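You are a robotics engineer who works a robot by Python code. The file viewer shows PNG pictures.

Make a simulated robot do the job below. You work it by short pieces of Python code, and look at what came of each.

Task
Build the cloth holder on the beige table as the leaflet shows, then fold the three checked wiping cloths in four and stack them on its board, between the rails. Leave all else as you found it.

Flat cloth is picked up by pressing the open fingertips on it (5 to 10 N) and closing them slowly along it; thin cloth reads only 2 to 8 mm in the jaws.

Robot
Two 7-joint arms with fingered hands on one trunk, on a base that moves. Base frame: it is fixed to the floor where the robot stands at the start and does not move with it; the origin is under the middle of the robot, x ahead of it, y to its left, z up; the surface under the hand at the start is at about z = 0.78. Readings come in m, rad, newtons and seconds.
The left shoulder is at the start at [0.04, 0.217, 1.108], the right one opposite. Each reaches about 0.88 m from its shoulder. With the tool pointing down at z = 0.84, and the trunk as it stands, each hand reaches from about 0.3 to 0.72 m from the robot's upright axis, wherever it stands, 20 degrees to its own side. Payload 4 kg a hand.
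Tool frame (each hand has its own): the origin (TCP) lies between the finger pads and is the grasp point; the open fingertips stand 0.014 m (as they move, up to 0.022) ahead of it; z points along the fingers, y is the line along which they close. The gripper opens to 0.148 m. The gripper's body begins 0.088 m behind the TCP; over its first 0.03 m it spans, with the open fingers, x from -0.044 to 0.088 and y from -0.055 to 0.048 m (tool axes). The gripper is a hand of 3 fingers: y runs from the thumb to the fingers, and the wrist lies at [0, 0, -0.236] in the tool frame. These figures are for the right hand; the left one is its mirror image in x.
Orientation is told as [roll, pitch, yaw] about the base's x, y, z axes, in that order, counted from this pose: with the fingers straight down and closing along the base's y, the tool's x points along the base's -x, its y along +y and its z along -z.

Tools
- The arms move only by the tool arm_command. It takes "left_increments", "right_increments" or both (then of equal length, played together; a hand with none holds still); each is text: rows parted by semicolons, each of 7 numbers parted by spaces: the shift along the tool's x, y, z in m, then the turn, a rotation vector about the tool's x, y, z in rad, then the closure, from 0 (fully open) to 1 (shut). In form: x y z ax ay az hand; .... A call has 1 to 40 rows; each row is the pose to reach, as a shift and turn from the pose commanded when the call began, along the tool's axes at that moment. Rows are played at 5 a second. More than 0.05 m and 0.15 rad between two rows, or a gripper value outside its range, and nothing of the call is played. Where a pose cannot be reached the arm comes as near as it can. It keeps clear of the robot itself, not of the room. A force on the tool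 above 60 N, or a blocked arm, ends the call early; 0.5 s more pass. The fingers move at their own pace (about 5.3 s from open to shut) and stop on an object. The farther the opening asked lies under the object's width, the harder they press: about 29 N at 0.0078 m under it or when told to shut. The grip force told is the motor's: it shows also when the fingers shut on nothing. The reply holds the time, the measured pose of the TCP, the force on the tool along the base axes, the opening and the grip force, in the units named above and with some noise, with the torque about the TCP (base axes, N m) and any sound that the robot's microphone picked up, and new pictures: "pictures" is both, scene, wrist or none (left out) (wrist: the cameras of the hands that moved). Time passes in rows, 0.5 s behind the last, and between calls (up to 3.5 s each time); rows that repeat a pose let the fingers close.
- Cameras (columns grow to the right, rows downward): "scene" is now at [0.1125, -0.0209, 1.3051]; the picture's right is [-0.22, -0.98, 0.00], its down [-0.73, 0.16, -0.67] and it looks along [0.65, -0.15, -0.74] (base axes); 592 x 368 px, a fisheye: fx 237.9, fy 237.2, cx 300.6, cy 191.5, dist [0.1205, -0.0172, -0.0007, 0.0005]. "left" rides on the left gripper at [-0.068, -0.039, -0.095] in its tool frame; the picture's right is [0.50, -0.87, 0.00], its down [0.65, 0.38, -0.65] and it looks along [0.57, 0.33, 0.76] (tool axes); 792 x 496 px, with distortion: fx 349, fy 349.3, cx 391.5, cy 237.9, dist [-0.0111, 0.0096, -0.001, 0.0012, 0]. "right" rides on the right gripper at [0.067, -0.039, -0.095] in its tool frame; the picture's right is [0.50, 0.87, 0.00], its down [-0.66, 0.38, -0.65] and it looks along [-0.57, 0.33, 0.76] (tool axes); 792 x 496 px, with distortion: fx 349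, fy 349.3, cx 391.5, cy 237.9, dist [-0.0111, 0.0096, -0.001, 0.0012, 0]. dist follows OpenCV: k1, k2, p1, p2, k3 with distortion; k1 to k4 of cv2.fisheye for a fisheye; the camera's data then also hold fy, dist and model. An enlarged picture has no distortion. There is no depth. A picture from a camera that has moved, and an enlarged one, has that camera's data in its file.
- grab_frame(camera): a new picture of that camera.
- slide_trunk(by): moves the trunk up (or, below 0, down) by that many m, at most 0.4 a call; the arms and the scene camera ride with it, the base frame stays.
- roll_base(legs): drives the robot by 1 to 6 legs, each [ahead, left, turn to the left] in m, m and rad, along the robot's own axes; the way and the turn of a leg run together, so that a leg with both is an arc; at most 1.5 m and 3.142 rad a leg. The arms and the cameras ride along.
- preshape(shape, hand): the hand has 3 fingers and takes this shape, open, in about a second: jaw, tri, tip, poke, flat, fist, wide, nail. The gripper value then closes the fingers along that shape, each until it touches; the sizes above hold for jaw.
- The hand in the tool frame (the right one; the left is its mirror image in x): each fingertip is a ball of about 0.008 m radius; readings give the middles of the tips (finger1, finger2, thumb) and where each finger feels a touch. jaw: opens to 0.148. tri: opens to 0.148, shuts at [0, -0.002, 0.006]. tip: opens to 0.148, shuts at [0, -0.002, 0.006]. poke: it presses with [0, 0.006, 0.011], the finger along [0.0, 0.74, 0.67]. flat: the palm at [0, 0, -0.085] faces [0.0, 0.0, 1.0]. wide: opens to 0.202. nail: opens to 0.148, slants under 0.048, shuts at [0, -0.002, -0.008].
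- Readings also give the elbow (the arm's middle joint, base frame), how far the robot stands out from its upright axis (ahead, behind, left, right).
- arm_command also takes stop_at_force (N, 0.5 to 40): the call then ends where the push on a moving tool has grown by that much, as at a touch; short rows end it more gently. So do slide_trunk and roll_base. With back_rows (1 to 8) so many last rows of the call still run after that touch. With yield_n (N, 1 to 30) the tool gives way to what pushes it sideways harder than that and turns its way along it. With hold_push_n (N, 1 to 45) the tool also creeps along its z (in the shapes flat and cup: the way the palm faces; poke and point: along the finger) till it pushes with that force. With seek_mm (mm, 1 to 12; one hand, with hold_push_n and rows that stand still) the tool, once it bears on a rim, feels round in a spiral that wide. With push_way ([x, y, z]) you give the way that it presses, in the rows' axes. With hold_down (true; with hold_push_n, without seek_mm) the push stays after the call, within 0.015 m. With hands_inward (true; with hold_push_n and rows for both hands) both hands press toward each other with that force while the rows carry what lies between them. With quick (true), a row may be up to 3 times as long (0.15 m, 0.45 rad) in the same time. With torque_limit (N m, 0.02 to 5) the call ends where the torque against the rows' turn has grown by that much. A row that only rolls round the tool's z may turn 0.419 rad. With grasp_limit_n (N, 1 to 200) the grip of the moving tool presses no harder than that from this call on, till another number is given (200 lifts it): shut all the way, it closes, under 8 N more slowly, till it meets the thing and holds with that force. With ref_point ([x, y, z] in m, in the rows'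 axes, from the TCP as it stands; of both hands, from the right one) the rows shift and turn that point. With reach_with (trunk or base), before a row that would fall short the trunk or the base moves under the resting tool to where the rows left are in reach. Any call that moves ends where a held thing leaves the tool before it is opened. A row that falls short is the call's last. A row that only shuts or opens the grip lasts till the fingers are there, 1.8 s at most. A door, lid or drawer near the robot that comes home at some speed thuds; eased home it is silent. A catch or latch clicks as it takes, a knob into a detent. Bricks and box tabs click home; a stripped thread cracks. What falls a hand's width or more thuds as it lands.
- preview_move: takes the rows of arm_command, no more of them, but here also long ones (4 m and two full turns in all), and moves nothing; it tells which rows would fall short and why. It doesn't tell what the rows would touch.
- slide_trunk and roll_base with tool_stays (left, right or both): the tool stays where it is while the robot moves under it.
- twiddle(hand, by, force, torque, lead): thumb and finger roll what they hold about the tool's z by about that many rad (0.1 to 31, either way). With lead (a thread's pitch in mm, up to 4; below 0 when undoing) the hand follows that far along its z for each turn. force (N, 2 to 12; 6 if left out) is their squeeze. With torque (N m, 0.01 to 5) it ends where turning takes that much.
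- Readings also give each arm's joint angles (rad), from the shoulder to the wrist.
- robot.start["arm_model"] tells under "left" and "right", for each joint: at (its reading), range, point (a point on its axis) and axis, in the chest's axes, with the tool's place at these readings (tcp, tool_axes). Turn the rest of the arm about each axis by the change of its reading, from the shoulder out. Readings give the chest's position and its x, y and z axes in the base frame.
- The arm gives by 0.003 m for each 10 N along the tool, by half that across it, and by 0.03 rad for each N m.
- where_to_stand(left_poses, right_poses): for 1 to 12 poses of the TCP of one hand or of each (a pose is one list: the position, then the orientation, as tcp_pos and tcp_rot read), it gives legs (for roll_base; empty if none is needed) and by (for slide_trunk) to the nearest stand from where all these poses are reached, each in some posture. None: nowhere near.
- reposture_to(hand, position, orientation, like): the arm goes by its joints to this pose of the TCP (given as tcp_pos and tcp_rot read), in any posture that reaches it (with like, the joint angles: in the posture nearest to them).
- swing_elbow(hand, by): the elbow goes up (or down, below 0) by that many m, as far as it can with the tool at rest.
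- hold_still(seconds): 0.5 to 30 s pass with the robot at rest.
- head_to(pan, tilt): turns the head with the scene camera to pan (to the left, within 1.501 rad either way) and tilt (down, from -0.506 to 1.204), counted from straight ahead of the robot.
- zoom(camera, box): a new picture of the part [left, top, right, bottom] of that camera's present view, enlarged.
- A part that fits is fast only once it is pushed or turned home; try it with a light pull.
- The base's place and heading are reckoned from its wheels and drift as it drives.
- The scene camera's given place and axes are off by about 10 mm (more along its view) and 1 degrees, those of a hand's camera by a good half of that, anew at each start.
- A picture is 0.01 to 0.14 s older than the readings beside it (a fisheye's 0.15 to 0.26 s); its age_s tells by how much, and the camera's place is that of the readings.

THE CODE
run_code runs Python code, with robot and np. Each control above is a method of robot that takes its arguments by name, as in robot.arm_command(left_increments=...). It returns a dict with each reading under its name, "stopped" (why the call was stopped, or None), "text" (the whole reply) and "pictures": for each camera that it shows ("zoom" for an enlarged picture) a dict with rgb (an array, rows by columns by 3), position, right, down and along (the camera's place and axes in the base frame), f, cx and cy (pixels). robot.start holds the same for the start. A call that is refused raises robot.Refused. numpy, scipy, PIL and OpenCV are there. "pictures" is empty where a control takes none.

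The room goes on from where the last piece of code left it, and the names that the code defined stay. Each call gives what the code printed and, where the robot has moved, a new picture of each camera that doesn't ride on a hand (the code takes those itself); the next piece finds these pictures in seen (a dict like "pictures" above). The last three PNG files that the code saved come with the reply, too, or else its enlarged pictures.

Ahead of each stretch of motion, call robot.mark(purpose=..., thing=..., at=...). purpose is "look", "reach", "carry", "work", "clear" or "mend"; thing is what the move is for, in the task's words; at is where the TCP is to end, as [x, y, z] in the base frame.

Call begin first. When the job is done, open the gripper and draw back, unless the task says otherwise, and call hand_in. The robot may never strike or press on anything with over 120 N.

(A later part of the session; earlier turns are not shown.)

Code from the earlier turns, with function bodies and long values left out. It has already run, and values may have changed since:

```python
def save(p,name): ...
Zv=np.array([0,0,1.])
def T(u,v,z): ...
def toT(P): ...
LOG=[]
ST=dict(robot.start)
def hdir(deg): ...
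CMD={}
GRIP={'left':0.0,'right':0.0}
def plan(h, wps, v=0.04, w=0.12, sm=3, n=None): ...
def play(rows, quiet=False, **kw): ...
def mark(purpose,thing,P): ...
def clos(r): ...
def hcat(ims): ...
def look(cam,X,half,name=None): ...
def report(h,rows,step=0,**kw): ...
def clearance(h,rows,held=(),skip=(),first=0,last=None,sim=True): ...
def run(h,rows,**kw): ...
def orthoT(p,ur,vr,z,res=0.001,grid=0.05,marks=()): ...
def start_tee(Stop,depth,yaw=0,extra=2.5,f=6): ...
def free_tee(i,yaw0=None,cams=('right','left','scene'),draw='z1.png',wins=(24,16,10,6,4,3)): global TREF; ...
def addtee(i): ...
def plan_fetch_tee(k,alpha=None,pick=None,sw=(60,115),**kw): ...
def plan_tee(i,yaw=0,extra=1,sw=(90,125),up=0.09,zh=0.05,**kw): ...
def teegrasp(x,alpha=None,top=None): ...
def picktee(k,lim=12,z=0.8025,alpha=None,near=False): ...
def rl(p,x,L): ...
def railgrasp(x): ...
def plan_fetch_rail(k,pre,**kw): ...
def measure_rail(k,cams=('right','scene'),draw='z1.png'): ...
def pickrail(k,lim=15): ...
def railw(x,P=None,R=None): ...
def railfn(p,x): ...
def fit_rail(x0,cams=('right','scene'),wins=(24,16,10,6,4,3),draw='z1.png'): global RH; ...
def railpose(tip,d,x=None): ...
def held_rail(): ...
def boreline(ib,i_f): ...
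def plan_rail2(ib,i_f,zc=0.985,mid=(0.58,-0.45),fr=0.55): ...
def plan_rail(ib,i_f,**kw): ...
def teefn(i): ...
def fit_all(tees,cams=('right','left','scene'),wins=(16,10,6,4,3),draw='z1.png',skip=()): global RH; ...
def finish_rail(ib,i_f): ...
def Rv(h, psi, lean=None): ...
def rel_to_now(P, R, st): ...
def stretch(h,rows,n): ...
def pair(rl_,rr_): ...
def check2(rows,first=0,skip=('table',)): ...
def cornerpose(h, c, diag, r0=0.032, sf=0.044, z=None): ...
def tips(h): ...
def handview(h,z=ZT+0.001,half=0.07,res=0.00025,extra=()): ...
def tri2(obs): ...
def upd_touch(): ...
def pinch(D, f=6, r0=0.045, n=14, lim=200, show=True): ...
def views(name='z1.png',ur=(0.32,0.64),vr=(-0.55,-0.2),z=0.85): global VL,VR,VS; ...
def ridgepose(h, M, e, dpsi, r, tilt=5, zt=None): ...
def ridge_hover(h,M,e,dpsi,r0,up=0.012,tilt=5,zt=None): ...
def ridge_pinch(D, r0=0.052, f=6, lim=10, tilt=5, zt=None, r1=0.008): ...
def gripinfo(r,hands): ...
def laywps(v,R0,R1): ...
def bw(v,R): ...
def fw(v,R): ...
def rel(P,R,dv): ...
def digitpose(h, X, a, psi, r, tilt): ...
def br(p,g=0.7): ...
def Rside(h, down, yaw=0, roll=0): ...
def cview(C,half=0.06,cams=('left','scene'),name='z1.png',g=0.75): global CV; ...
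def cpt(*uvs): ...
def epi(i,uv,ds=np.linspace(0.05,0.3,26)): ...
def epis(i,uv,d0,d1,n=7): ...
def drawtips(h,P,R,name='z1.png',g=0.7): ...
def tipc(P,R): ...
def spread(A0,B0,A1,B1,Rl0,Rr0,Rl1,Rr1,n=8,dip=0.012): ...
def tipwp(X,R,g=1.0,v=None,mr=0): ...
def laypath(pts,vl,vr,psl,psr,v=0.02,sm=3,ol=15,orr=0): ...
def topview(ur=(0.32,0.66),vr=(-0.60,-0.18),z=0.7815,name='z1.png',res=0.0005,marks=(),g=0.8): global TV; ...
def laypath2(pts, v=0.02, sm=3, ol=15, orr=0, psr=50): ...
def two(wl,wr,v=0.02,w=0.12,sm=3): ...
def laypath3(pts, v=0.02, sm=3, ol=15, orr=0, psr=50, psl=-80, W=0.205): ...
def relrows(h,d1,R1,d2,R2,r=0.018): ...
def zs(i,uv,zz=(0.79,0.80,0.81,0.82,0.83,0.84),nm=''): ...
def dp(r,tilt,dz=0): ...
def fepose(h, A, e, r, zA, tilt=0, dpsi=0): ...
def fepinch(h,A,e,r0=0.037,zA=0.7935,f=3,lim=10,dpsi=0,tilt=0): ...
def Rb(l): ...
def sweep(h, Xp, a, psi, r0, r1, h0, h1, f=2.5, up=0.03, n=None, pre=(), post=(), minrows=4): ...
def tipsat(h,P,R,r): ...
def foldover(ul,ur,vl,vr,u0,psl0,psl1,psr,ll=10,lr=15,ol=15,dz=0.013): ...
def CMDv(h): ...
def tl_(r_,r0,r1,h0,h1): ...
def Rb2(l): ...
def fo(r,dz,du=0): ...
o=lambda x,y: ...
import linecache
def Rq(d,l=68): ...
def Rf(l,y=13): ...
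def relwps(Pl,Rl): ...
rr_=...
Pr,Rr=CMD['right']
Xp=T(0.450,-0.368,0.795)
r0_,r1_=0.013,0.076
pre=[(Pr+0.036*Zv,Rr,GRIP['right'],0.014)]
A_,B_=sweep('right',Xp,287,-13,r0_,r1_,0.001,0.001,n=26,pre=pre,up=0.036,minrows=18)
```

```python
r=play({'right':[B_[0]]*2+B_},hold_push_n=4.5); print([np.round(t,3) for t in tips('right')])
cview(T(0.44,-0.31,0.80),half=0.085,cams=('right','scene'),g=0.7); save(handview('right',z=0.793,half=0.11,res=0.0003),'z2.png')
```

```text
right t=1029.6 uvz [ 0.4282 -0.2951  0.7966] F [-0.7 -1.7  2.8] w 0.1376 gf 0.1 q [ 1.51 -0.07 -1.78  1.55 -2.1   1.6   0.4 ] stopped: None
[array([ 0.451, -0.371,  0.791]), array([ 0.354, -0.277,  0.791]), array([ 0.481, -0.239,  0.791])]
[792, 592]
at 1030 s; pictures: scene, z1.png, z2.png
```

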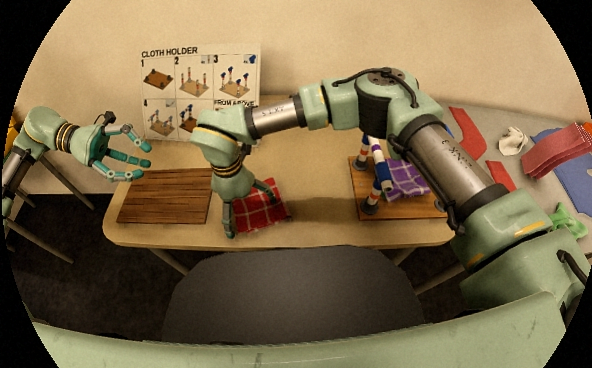

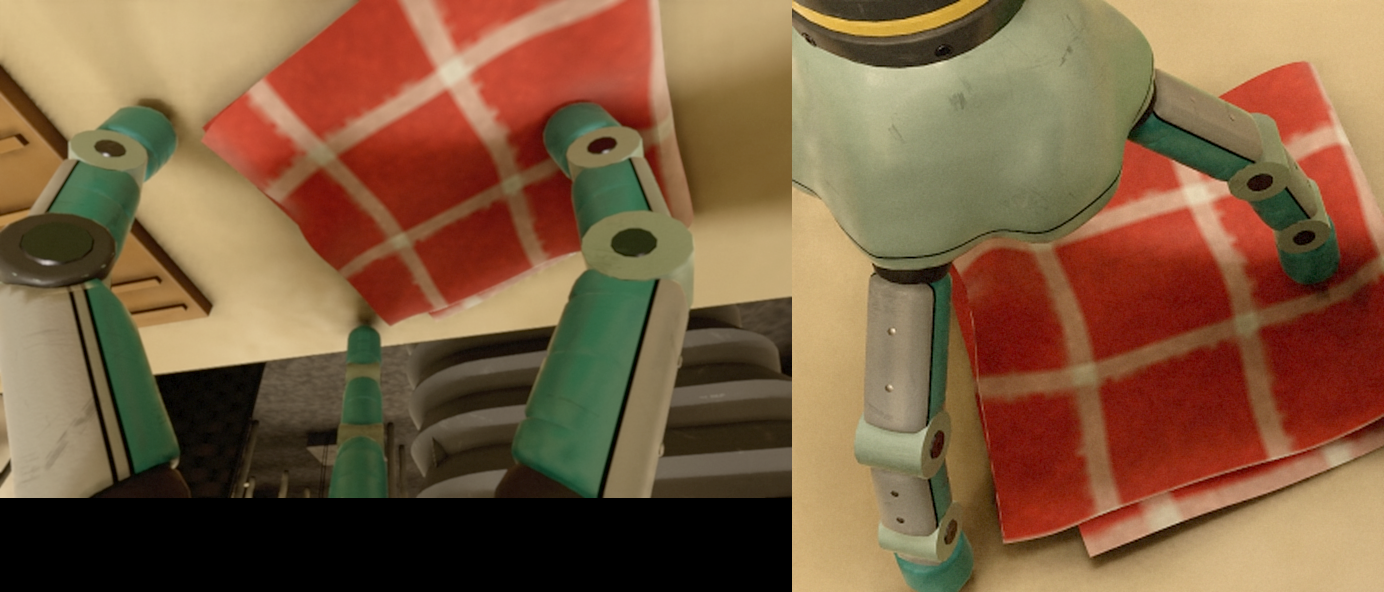

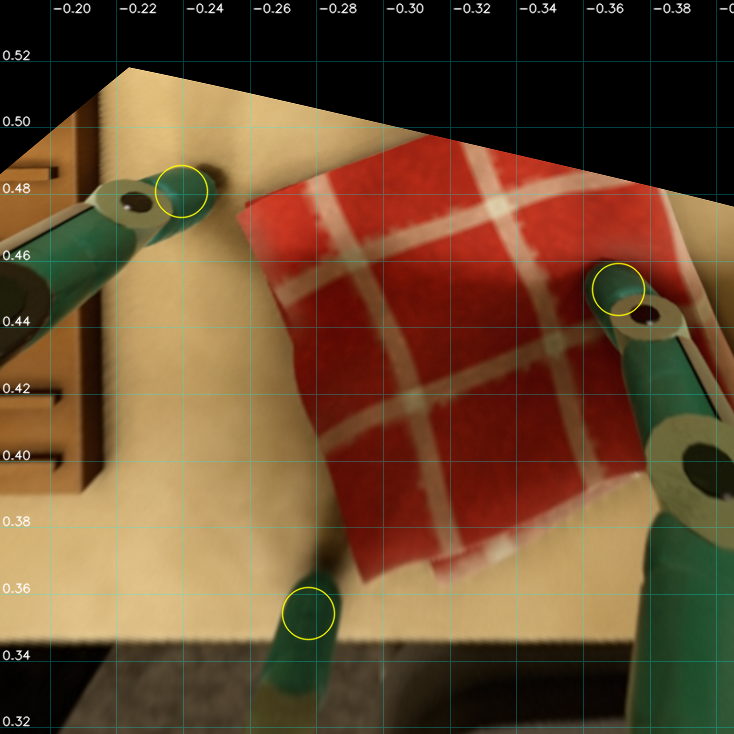

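```python
c=[p for p in LOG if 520<p['st']['clock']<790]
print([(p['id'],p['cam'][0],round(p['st']['clock']),round(float(p['st']['right_gripper_width']),4),round(float(p['st']['right_tcp_pos'][2]),3)) for p in c if p['st']['right_gripper_force']>5 or p['st']['right_tcp_pos'][2]<0.83])
```

```text
Traceback (most recent call last):
  File "code383", line 2, in <module>
    print([(p['id'],p['cam'][0],round(p['st']['clock']),round(float(p['st']['right_gripper_width']),4),round(float(p['st']['right_tcp_pos'][2]),3)) for p in c if p['st']['right_gripper_force']>5 or p['st']['right_tcp_pos'][2]<0.83])
                                                                                                                                                                  ~~~~~~~^^^^^^^^^^^^^^^^^^^^^^^
KeyError: 'right_gripper_force'
at 1030 s; pictures: none, as the robot has not moved
```

```python
print(c[0]['st'].keys())
print([(p['id'],p['cam'][0],round(p['st']['clock']),np.round(toT(np.array(p['st']['right_tcp_pos'])),2).tolist()) for p in c if p['cam']!='left'])
```

```text
dict_keys(['clock', 'left_tcp_pos', 'left_tcp_rot', 'right_tcp_pos', 'right_tcp_rot', 'robot x, y, heading', 'chest position', 'chest axes', 'head pan, tilt'])
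[(316, 'r', 523, [0.46, -0.46, 0.99]), (317, 's', 523, [0.46, -0.46, 0.99]), (318, 'r', 523, [0.46, -0.46, 0.99]), (319, 's', 523, [0.46, -0.46, 0.99]), (321, 's', 523, [0.46, -0.46, 0.99]), (322, 'r', 523, [0.46, -0.46, 0.99]), (324, 'r', 529, [0.46, -0.46, 0.99]), (325, 's', 529, [0.46, -0.46, 0.99]), (327, 's', 529, [0.46, -0.46, 0.99]), (328, 'r', 542, [0.46, -0.45, 1.01]), (329, 's', 542, [0.46, -0.45, 1.01]), (331, 's', 542, [0.46, -0.45, 1.01]), (332, 'r', 545, [0.44, -0.38, 0.99]), (333, 's', 545, [0.44, -0.38, 0.99]), (334, 'r', 546, [0.44, -0.35, 0.98]), (335, 's', 546, [0.44, -0.35, 0.98]), (336, 'r', 550, [0.44, -0.35, 0.98]), (337, 's', 550, [0.44, -0.35, 0.98]), (339, 'r', 559, [0.41, -0.49, 1.05]), (340, 's', 559, [0.41, -0.49, 1.05]), (341, 's', 565, [0.58, -0.48, 0.87]), (343, 'r', 570, [0.39, -0.47, 1.05]), (344, 's', 570, [0.39, -0.47, 1.05]), (346, 's', 570, [0.39, -0.47, 1.05]), (347, 's', 570, [0.39, -0.47, 1.05]), (348, 's', 570, [0.39, -0.47, 1.05]), (350, 'r', 570, [0.39, -0.47, 1.05]), (351, 'r', 570, [0.39, -0.47, 1.05]), (352, 's', 570, [0.39, -0.47, 1.05]), (354, 'r', 574, [0.38, -0.5, 1.02]), (355, 's', 574, [0.38, -0.5, 1.02]), (357, 'r', 577, [0.39, -0.48, 1.04]), (358, 's', 577, [0.39, -0.48, 1.04]), (359, 's', 584, [0.37, -0.5, 0.87]), (361, 'r', 584, [0.37, -0.5, 0.87]), (362, 's', 588, [0.55, -0.5, 0.81]), (364, 'r', 588, [0.55, -0.5, 0.81]), (365, 's', 591, [0.58, -0.5, 0.85]), (368, 's', 602, [0.5, -0.7, 1.03]), (369, 's', 602, [0.5, -0.7, 1.03]), (370, 's', 606, [0.5, -0.7, 1.03]), (372, 'r', 606, [0.5, -0.7, 1.03]), (373, 's', 609, [0.5, -0.7, 1.03]), (375, 's', 612, [0.5, -0.7, 1.03]), (378, 's', 612, [0.5, -0.7, 1.03]), (379, 's', 612, [0.5, -0.7, 1.03]), (380, 'r', 619, [0.53, -0.34, 0.82]), (381, 's', 619, [0.53, -0.34, 0.82]),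 (382, 'r', 623, [0.53, -0.31, 0.81]), (383, 's', 623, [0.53, -0.31, 0.81]), (384, 'r', 624, [0.53, -0.31, 0.84]), (385, 's', 624, [0.53, -0.31, 0.84]), (386, 's', 624, [0.53, -0.31, 0.84]), (387, 'r', 632, [0.53, -0.31, 0.84]), (388, 's', 632, [0.53, -0.31, 0.84]), (389, 's', 632, [0.53, -0.31, 0.84]), (390, 'r', 632, [0.53, -0.31, 0.84]), (391, 's', 632, [0.53, -0.31, 0.84]), (392, 'r', 640, [0.53, -0.29, 0.8]), (393, 's', 640, [0.53, -0.29, 0.8]), (394, 's', 645, [0.48, -0.37, 0.83]), (395, 'r', 645, [0.48, -0.37, 0.83]), (396, 'r', 650, [0.49, -0.35, 0.8]), (397, 's', 650, [0.49, -0.35, 0.8]), (399, 's', 654, [0.48, -0.45, 1.03]), (400, 'r', 654, [0.48, -0.45, 1.03]), (402, 'r', 660, [0.4, -0.72, 0.94]), (403, 's', 660, [0.4, -0.72, 0.94]), (404, 'r', 665, [0.55, -0.72, 0.82]), (405, 's', 665, [0.55, -0.72, 0.82]), (406, 'r', 669, [0.55, -0.72, 0.88]), (407, 's', 669, [0.55, -0.72, 0.88]), (408, 'r', 669, [0.55, -0.72, 0.88]), (409, 'r', 675, [0.56, -0.71, 0.81]), (410, 's', 675, [0.56, -0.71, 0.81]), (411, 's', 675, [0.56, -0.71, 0.81]), (412, 'r', 684, [0.7, -0.42, 0.87]), (413, 's', 684, [0.7, -0.42, 0.87]), (414, 's', 684, [0.7, -0.42, 0.87]), (415, 'r', 688, [0.73, -0.41, 0.8]), (416, 's', 688, [0.73, -0.41, 0.8]), (417, 'r', 692, [0.73, -0.41, 0.8]), (418, 's', 692, [0.73, -0.41, 0.8]), (420, 'r', 699, [0.48, -0.43, 1.17]), (421, 's', 699, [0.48, -0.43, 1.17]), (422, 's', 699, [0.48, -0.43, 1.17]), (423, 'r', 699, [0.48, -0.43, 1.17]), (425, 's', 699, [0.48, -0.43, 1.17]), (427, 's', 706, [0.48, -0.43, 1.17]), (429, 's', 709, [0.48, -0.43, 1.17]), (431, 's', 715, [0.48, -0.43, 1.17]), (433, 'r', 723, [0.46, -0.48, 1.07]), (434, 's', 723, [0.46, -0.48, 1.07]), (435, 's', 723, [0.46, -0.48, 1.07]), (437, 's', 723, [0.46, -0.48, 1.07]), (438, 'r', 723, [0.46, -0.48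, 1.07]), (440, 'r', 728, [0.57, -0.49, 1.05]), (441, 's', 728, [0.57, -0.49, 1.05]), (442, 's', 733, [0.36, -0.5, 0.87]), (444, 'r', 733, [0.36, -0.5, 0.87]), (445, 's', 738, [0.52, -0.48, 0.8]), (447, 'r', 738, [0.52, -0.48, 0.8]), (448, 's', 742, [0.58, -0.48, 0.87]), (451, 's', 753, [0.5, -0.71, 1.04]), (452, 's', 753, [0.5, -0.71, 1.04]), (453, 's', 758, [0.5, -0.71, 1.04]), (455, 's', 762, [0.5, -0.71, 1.04]), (457, 's', 762, [0.5, -0.71, 1.04]), (459, 's', 773, [0.51, -0.3, 0.8]), (460, 's', 776, [0.48, -0.36, 0.83]), (461, 'r', 776, [0.48, -0.36, 0.83]), (462, 'r', 781, [0.47, -0.34, 0.8]), (463, 's', 781, [0.47, -0.34, 0.8]), (464, 'r', 790, [0.61, -0.71, 0.96]), (465, 's', 790, [0.61, -0.71, 0.96])]
at 1030 s; pictures: none, as the robot has not moved
```

```python
save(hcat([br(LOG[i],0.7) for i in (395,396,397)]),'z1.png'); save(hcat([br(LOG[i],0.7) for i in (461,462,463)]),'z2.png'); save(hcat([br(LOG[i],0.7) for i in (402,403,465)]),'z3.png')
for i in (395,396,461,462): print(i,np.round(toT(np.array(LOG[i]['st']['right_tcp_pos'])),4))
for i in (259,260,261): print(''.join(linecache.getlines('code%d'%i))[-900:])
```

```text
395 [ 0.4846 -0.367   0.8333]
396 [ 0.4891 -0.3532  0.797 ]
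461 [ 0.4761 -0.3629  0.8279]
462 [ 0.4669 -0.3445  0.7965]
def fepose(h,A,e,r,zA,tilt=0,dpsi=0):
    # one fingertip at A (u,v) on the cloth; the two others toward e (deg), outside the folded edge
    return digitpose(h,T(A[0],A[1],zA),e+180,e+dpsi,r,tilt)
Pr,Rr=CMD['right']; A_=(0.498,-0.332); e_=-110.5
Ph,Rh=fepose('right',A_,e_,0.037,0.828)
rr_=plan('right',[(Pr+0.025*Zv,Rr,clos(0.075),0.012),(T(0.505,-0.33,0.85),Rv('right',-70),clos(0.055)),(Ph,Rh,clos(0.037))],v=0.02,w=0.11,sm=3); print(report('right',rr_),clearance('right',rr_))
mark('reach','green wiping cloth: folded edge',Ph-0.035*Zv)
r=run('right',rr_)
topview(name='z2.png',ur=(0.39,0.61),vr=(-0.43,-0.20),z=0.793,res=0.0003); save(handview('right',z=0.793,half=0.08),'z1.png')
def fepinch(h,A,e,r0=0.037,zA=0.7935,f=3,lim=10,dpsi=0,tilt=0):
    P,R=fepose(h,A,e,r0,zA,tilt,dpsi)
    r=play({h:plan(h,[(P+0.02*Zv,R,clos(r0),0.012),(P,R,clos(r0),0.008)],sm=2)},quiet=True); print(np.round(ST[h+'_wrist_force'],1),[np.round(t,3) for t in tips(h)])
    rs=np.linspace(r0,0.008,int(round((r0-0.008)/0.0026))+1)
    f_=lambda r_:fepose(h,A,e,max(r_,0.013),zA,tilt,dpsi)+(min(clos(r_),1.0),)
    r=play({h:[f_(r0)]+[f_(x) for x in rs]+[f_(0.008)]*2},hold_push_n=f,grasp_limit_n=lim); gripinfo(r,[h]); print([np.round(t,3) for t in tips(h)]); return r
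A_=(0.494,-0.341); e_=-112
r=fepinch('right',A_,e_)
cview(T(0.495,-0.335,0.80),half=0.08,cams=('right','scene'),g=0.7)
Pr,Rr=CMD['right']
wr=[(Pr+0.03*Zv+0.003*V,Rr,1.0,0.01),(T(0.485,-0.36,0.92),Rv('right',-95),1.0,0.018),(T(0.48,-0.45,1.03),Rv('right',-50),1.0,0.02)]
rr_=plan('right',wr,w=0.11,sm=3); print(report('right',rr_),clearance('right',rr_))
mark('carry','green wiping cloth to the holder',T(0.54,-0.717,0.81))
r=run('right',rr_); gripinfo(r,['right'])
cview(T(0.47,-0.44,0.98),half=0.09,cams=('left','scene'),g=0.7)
at 1030 s; pictures: z3.png
```

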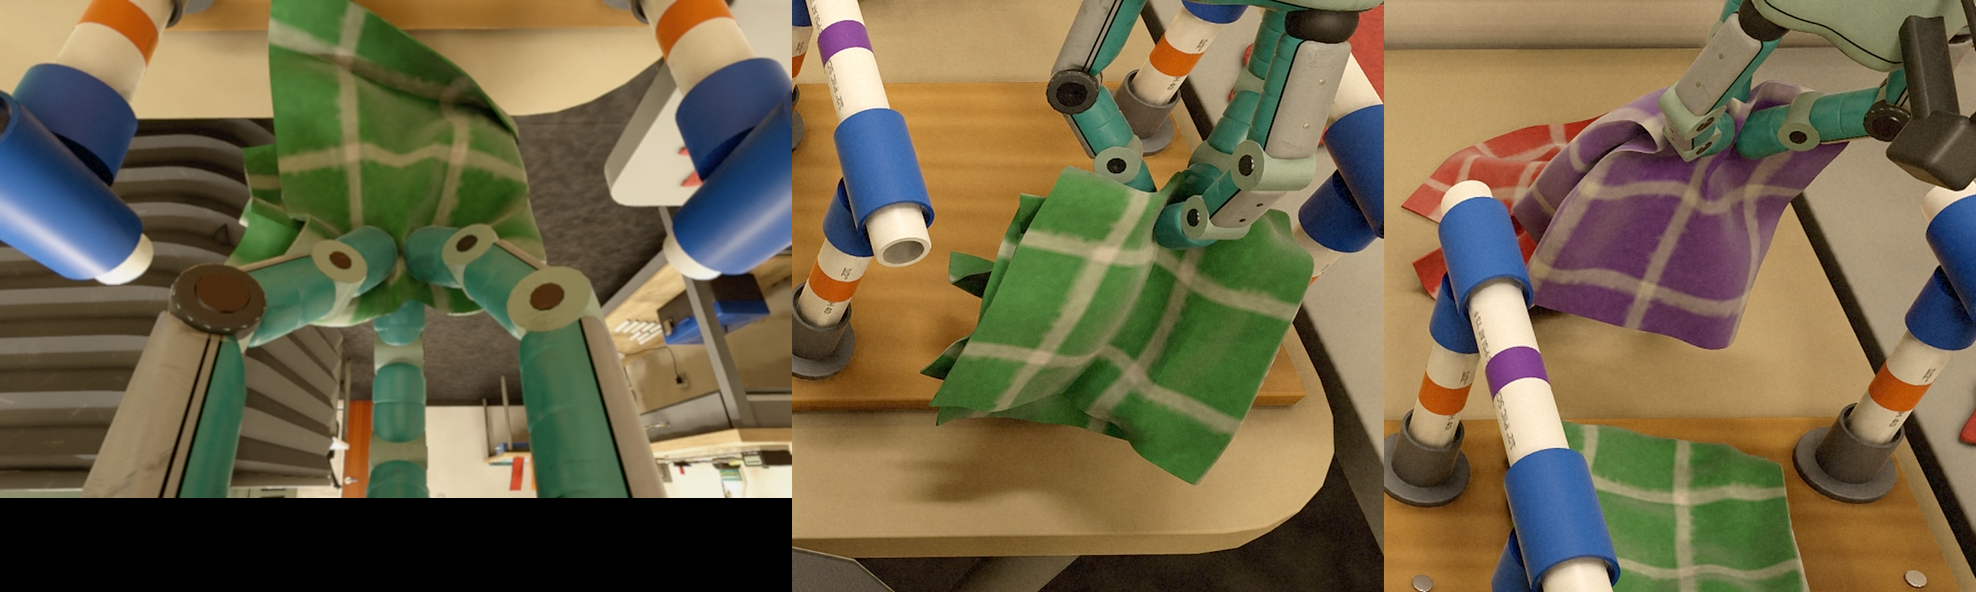

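```python
save(hcat([br(LOG[i],0.7) for i in (396,397)]),'g1.png'); save(hcat([br(LOG[i],0.7) for i in (462,463)]),'g2.png')
save(hcat([orthoT(LOG[394],(0.39,0.61),(-0.43,-0.20),0.793,res=0.0004),orthoT(LOG[460],(0.38,0.60),(-0.43,-0.20),0.793,res=0.0004)]),'g3.png')
```

```text
at 1030 s; pictures: g1.png, g2.png, g3.png
```

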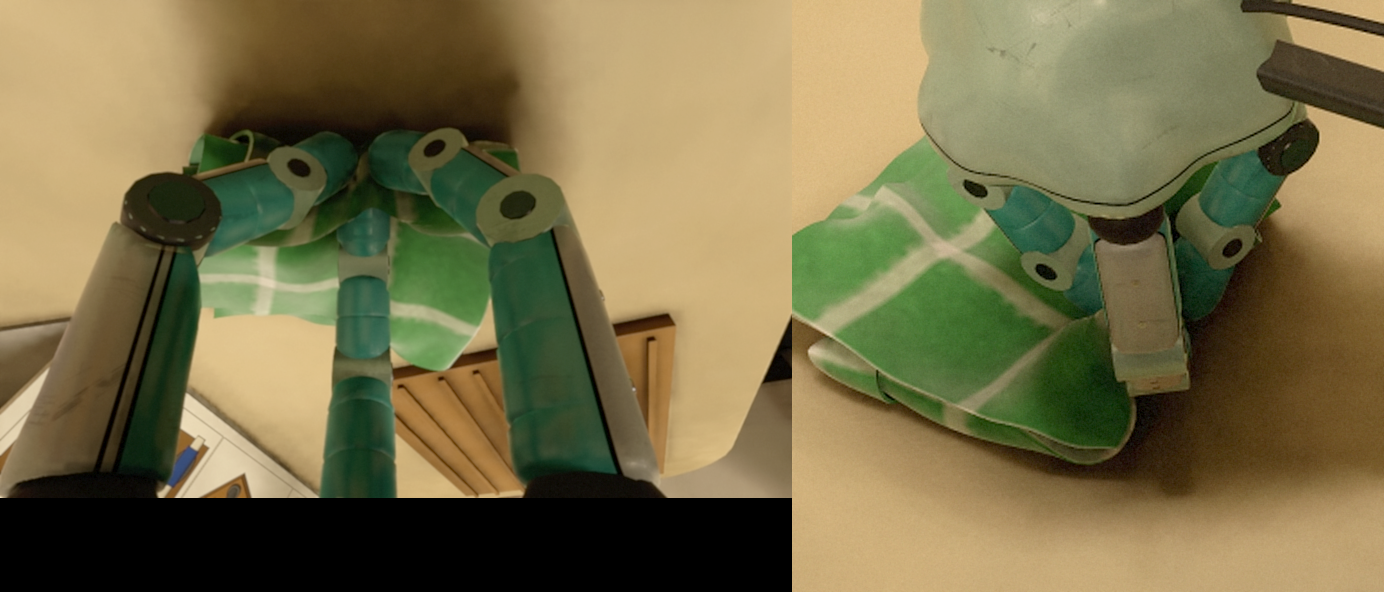

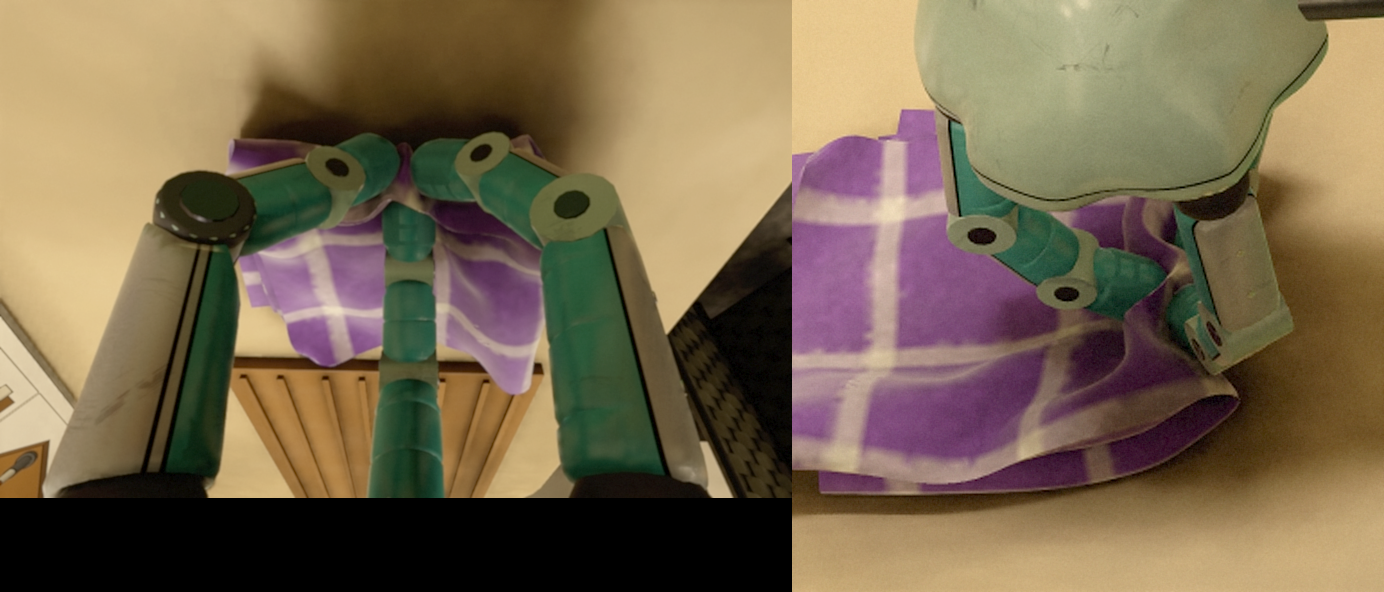

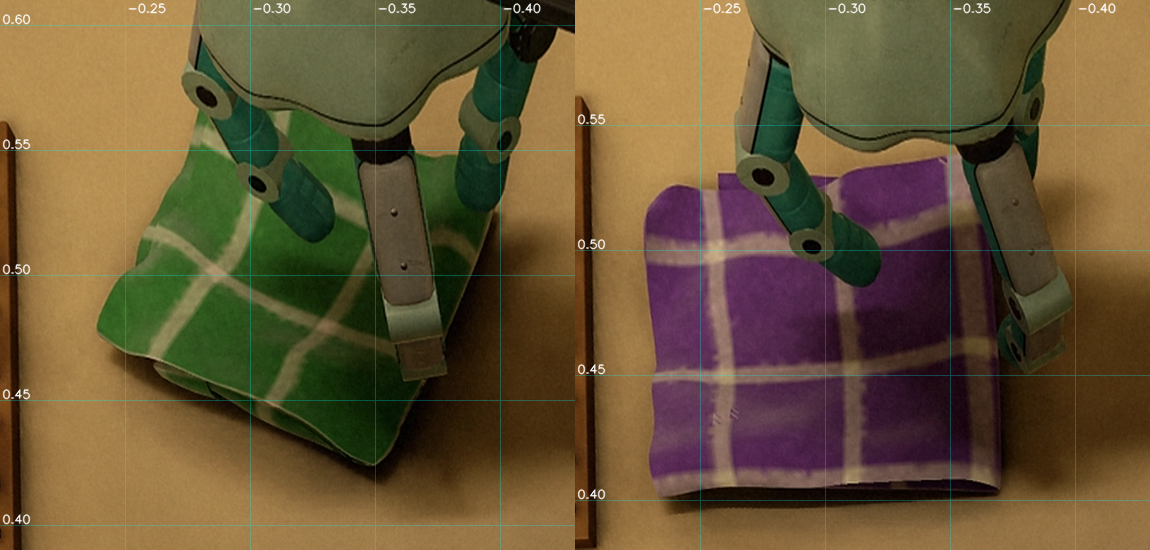

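```python
e=-69.5; A=(0.450,-0.357)
tlt=lambda r_:-np.degrees(np.arcsin(0.0045/(1.5*max(r_,0.02))))
P,R=fepose('right',A,e,0.037,0.822,tlt(0.037))
P0,R0=CMD['right']
mark('reach','red cloth',fepose('right',A,e,0.037,0.793,tlt(0.037))[0])
rows=plan('right',[(P0+0.022*Zv,R0,GRIP['right'],0.012),(P+0.006*Zv,R,clos(0.037),0.02,13),(P,R,clos(0.037),0.01)],sm=2)
print(report('right',rows),clearance('right',rows))
r=run('right',rows)
print([np.round(t,4) for t in tips('right')])
save(handview('right',z=0.788,half=0.085),'z2.png')
topview((0.33,0.57),(-0.46,-0.22),z=0.79,name='z1.png',res=0.00035,marks=[(t[0],t[1],0.008) for t in tips('right')])
```

```text
{'n': 18, 'q': array([ 1.46,  0.25, -1.62,  1.74, -2.19,  1.72,  1.2 ]), 'margin': 0.33, 'j': 2, 'err': 0.0008, 'elbz': 1.083, 'elb': array([ 0.43, -0.69,  1.08]), 'dq': 0.06, 'tcpz': 0.798} {'table': (0.002, 0, 'tip'), 'rack': (0.026, 0, 'dip')}
right t=1033.9 uvz [ 0.4628 -0.3922  0.8243] F [-1.  -0.8  1.7] w 0.0587 gf 0.0 q [ 1.47  0.25 -1.63  1.74 -2.18  1.71  1.21] stopped: None
elbow [ 0.434 -0.689  1.084]
[array([ 0.4401, -0.4199,  0.8172]), array([ 0.4504, -0.3569,  0.8214]), array([ 0.4989, -0.3978,  0.817 ])]
at 1034 s; pictures: scene, z2.png, z1.png
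```

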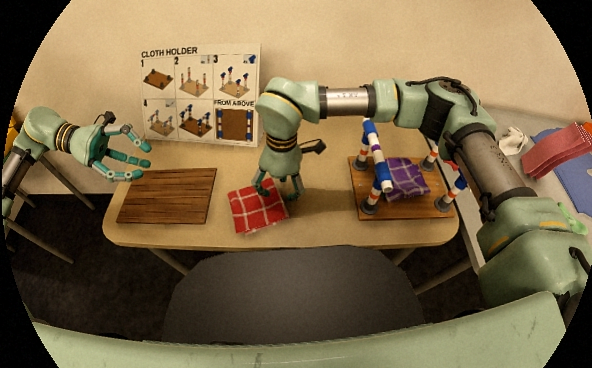

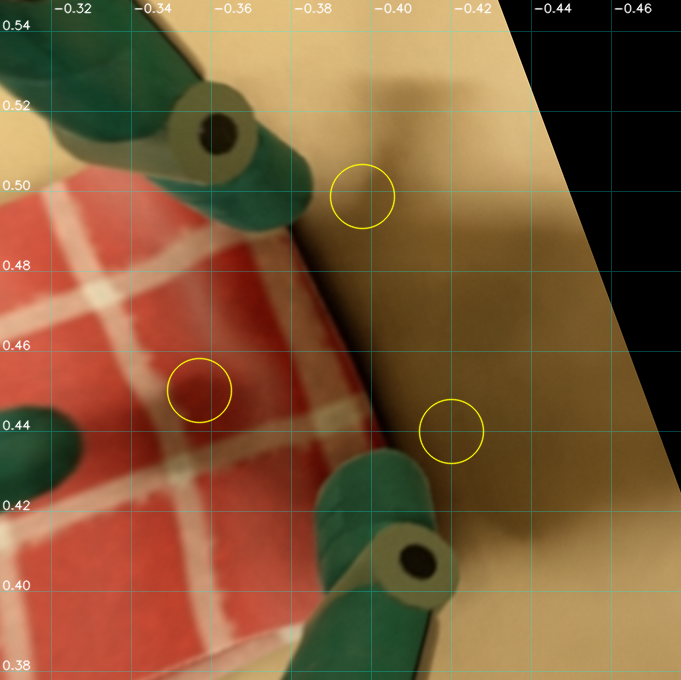

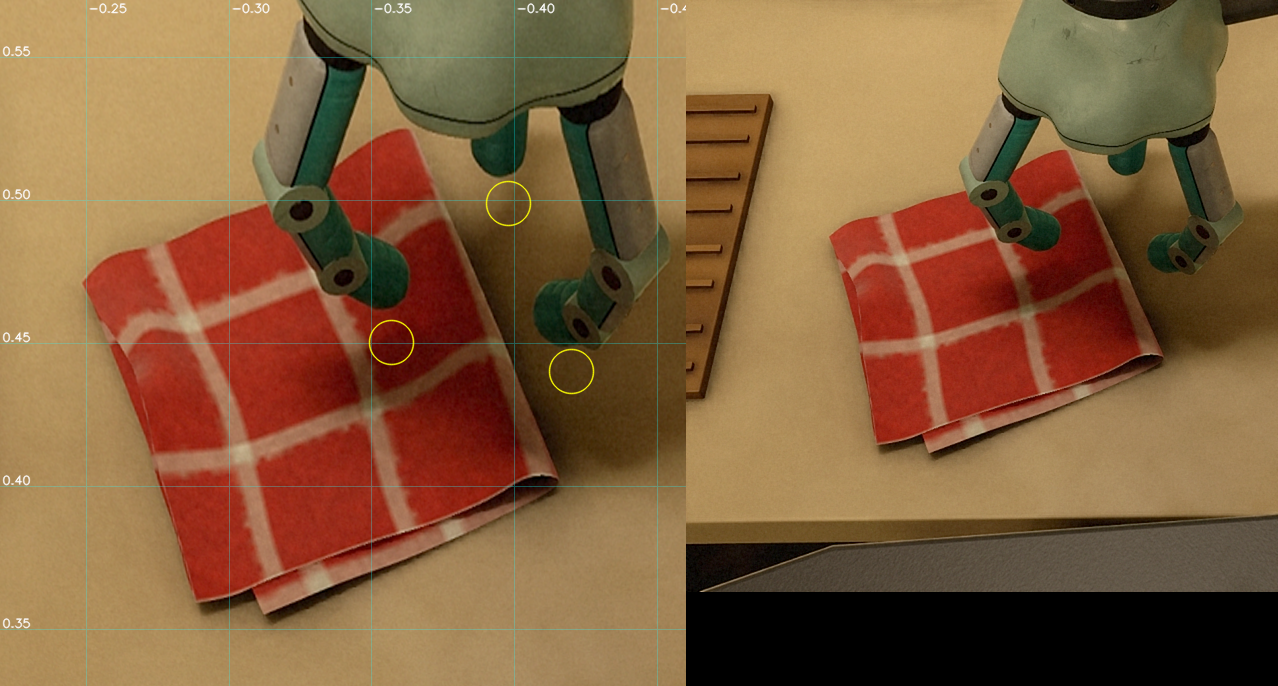

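```python
e=-67.5; A=(0.4485,-0.357); r0=0.037; zA=0.7932
P,R=fepose('right',A,e,r0,zA,tlt(r0))
mark('work','red cloth: pinch its folded edge',fepose('right',A,e,0.013,zA,tlt(0.013))[0])
r=play({'right':plan('right',[(P+0.02*Zv,R,clos(r0),0.012),(P,R,clos(r0),0.007)],sm=2)},quiet=True); print(np.round(ST['right_wrist_force'],1),[np.round(t,4) for t in tips('right')])
rs=np.linspace(r0,0.008,12)
f_=lambda r_:fepose('right',A,e,max(r_,0.013),zA,tlt(r_))+(min(clos(r_),1.0),)
r=play({'right':[f_(r0)]+[f_(x) for x in rs]+[f_(0.008)]*2},hold_push_n=3.5,grasp_limit_n=10); gripinfo(r,['right']); print([np.round(t,3) for t in tips('right')])
cview(T(0.45,-0.365,0.80),half=0.07,cams=('right','scene'),g=0.7)
```

```text
[-0.6 -1.1  3.5] [array([ 0.4409, -0.4204,  0.7905]), array([ 0.4486, -0.3568,  0.7941]), array([ 0.4989, -0.3958,  0.7896])]
right t=1039.3 uvz [ 0.4534 -0.3698  0.7963] F [-0.4 -1.1  3.5] w 0.0096 gf 9.7 q [ 1.39  0.23 -1.62  1.72 -2.2   1.63  1.2 ] stopped: None
right [[0.0097, 0.0068, 0.0032], [-0.0095, 0.0044, 0.0049], [-0.0003, -0.0107, 0.0049]] gaps f1-f2 0.0194 f1-th 0.0202 f2-th 0.0177 None
[array([ 0.445, -0.378,  0.792]), array([ 0.45 , -0.359,  0.793]), array([ 0.464, -0.37 ,  0.791])]
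[792, 592]
at 1039 s; pictures: scene, z1.png
```

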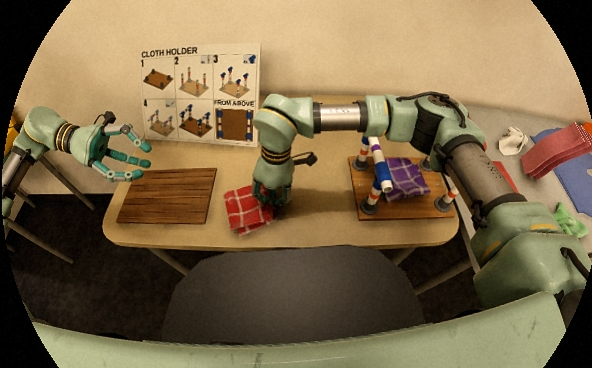

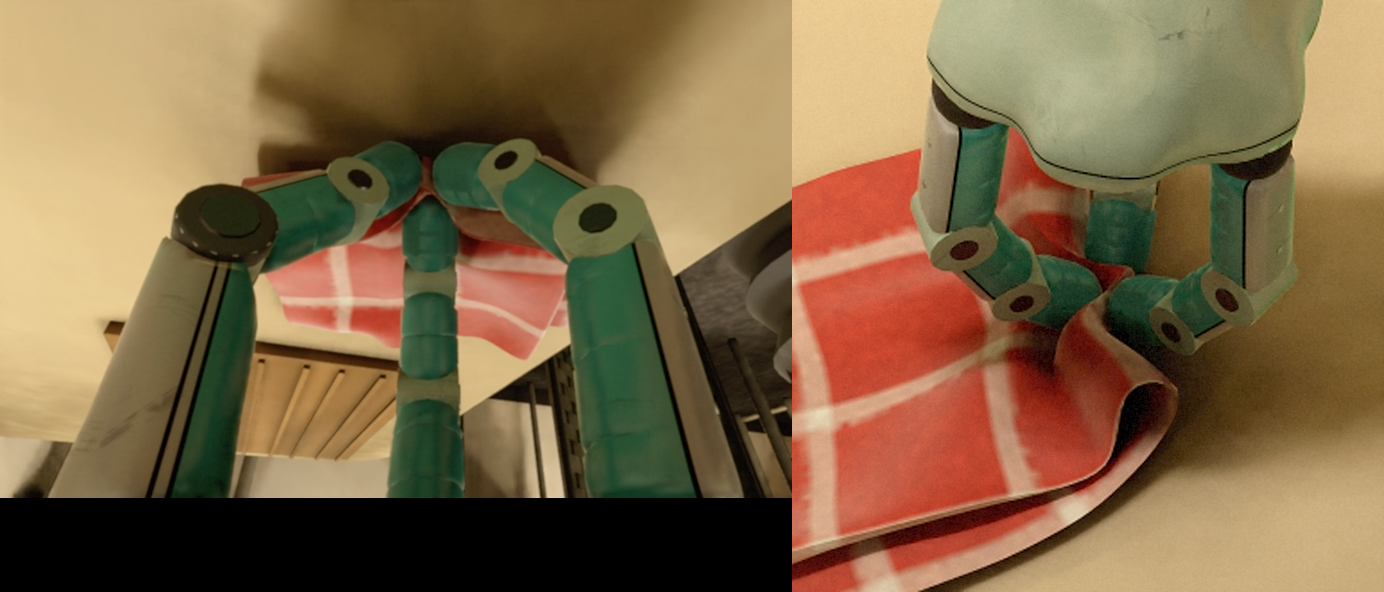

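```python
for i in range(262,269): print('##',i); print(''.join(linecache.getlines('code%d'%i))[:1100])
Pr,Rr=CMD['right']
wr=[(Pr+0.03*Zv-0.003*hdir(e),Rr,1.0,0.01),(T(0.45,-0.375,0.92),Rv('right',-60),1.0,0.016),(T(0.455,-0.45,1.03),Rv('right',-35),1.0,0.018)]
rr_=plan('right',wr,w=0.11,sm=3); print(report('right',rr_),clearance('right',rr_))
mark('carry','red wiping cloth to the holder',T(0.55,-0.715,0.845))
r=run('right',rr_); gripinfo(r,['right'])
cview(T(0.45,-0.44,0.98),half=0.09,cams=('right','scene'),g=0.7)
save(br(look('scene',[T(u,v,0.80) for u in (0.39,0.62) for v in (-0.6,-0.83)],0),0.7),'z2.png')
```

```text
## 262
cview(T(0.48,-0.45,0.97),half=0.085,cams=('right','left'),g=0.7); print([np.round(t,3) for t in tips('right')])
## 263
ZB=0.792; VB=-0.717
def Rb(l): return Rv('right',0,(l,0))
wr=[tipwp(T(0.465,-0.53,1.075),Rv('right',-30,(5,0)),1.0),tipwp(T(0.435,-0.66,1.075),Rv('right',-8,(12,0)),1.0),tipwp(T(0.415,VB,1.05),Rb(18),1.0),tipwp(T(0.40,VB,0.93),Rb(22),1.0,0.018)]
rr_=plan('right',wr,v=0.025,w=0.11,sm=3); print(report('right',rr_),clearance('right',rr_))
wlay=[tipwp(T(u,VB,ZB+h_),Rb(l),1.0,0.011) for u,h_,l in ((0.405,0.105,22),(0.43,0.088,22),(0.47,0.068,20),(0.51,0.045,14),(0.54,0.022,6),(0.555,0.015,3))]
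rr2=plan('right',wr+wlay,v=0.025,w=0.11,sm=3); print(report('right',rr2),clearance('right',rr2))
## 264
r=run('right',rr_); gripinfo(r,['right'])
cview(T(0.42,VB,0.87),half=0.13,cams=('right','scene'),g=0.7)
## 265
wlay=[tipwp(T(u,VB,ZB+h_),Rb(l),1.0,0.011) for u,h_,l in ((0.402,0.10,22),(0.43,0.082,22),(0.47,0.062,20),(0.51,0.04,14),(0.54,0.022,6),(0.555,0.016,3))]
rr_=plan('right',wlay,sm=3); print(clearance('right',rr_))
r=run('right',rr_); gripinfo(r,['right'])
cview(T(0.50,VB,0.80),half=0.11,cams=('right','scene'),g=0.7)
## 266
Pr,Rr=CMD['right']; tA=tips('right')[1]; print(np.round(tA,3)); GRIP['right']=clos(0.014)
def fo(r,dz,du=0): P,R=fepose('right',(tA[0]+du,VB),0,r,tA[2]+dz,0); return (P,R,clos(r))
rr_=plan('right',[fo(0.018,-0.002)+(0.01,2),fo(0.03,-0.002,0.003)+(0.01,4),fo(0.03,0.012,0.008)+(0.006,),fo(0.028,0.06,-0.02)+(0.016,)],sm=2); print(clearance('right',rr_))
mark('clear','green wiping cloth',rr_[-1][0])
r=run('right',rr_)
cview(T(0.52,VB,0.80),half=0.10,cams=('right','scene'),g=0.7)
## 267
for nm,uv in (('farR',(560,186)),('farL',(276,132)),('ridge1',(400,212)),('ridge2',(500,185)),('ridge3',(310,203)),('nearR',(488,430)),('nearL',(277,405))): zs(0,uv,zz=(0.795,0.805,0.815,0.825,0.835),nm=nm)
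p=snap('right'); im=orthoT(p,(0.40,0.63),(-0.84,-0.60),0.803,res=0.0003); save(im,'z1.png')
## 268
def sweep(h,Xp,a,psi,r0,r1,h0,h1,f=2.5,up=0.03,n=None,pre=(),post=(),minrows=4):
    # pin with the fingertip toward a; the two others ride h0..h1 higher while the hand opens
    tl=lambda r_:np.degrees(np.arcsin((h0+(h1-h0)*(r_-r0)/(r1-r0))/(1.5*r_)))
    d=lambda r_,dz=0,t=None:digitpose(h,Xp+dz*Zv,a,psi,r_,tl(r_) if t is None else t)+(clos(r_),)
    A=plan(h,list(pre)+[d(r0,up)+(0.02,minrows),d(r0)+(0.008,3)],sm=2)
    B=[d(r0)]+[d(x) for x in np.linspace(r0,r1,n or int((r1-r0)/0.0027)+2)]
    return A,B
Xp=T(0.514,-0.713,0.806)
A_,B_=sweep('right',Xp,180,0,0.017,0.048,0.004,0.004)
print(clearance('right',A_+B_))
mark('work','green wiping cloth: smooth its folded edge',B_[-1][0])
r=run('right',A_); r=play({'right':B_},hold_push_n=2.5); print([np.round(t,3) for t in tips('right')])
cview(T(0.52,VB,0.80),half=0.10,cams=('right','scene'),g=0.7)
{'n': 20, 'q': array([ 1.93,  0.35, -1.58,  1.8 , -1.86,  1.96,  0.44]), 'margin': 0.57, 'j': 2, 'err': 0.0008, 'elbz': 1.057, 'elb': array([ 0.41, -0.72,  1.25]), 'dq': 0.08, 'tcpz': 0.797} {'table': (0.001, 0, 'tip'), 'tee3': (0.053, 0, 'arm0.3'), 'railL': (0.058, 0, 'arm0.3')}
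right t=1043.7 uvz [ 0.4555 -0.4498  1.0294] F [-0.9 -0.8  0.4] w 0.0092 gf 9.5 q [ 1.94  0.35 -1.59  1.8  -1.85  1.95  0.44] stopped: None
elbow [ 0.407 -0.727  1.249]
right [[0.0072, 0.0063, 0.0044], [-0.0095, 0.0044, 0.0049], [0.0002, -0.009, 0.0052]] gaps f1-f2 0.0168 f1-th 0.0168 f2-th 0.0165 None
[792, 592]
at 1044 s; pictures: scene, z1.png, z2.png
```

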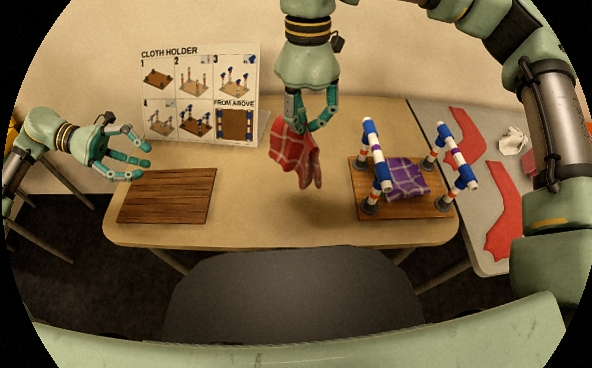

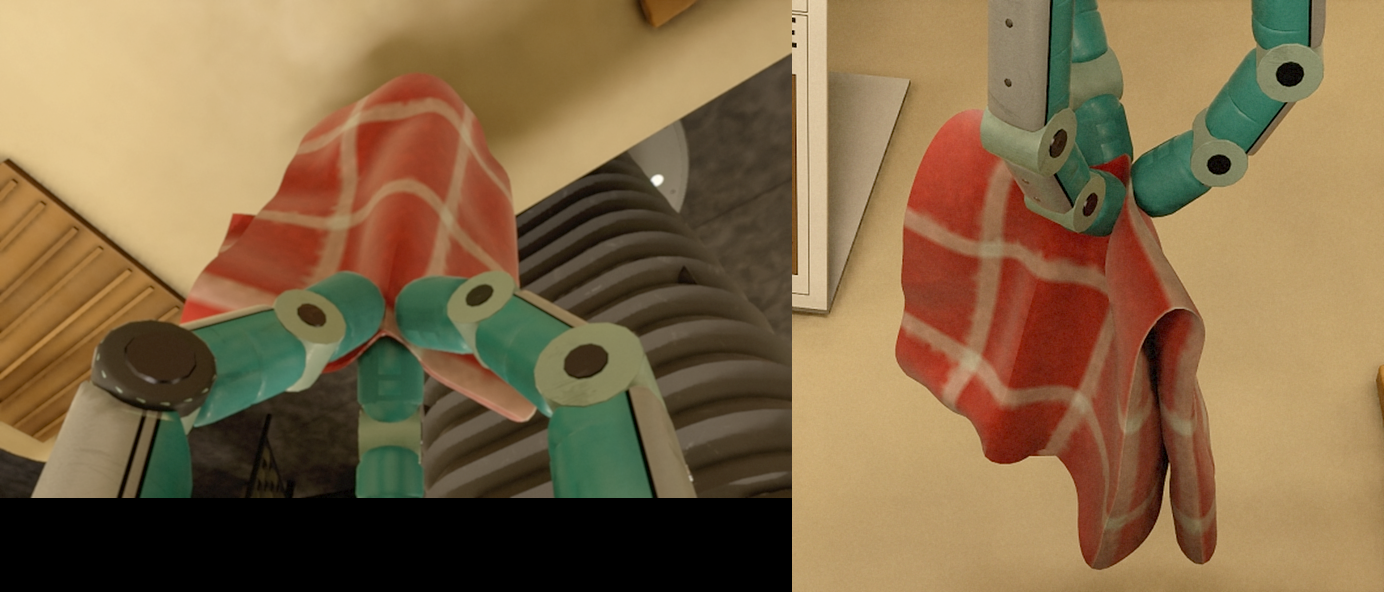

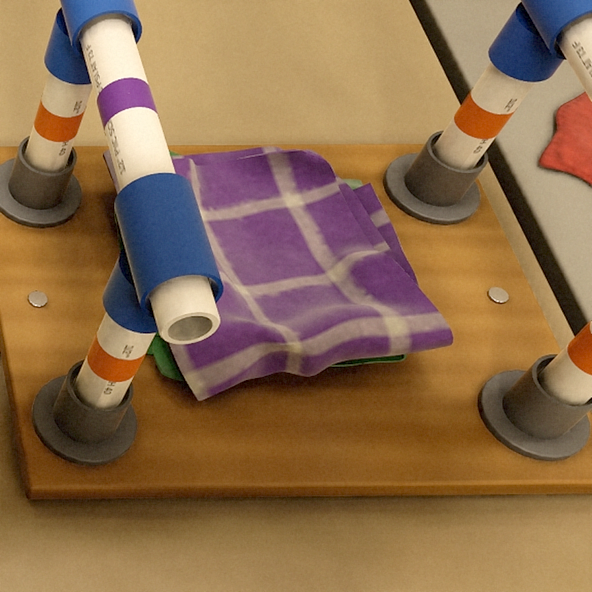

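```python
VB=-0.714
wr=[tipwp(T(0.45,-0.51,1.08),Rv('right',-24,(5,0)),1.0),tipwp(T(0.43,-0.66,1.088),Rv('right',-6,(12,0)),1.0),tipwp(T(0.415,VB,1.065),Rb(18),1.0),tipwp(T(0.412,VB,0.96),Rb(22),1.0,0.018)]
rr_=plan('right',wr,v=0.025,w=0.11,sm=3); print(report('right',rr_),clearance('right',rr_))
r=run('right',rr_); gripinfo(r,['right'])
cview(T(0.43,VB,0.885),half=0.12,cams=('right','scene'),g=0.7)
```

```text
{'n': 21, 'q': array([ 1.98,  0.96, -1.93,  1.87, -1.78,  2.12, -0.84]), 'margin': 0.55, 'j': 6, 'err': 0.001, 'elbz': 1.206, 'elb': array([ 0.31, -0.92,  1.21]), 'dq': 0.13, 'tcpz': 0.966} {}
right t=1048.8 uvz [ 0.416  -0.7144  0.9654] F [-0.2 -0.6  0.2] w 0.0089 gf 10.1 q [ 1.97  0.96 -1.93  1.86 -1.78  2.12 -0.85] stopped: None
elbow [ 0.309 -0.919  1.204]
right [[0.0068, 0.006, 0.0042], [-0.0095, 0.0044, 0.0049], [0.0002, -0.009, 0.0052]] gaps f1-f2 0.0164 f1-th 0.0164 f2-th 0.0165 None
[792, 592]
at 1049 s; pictures: scene, z1.png
```

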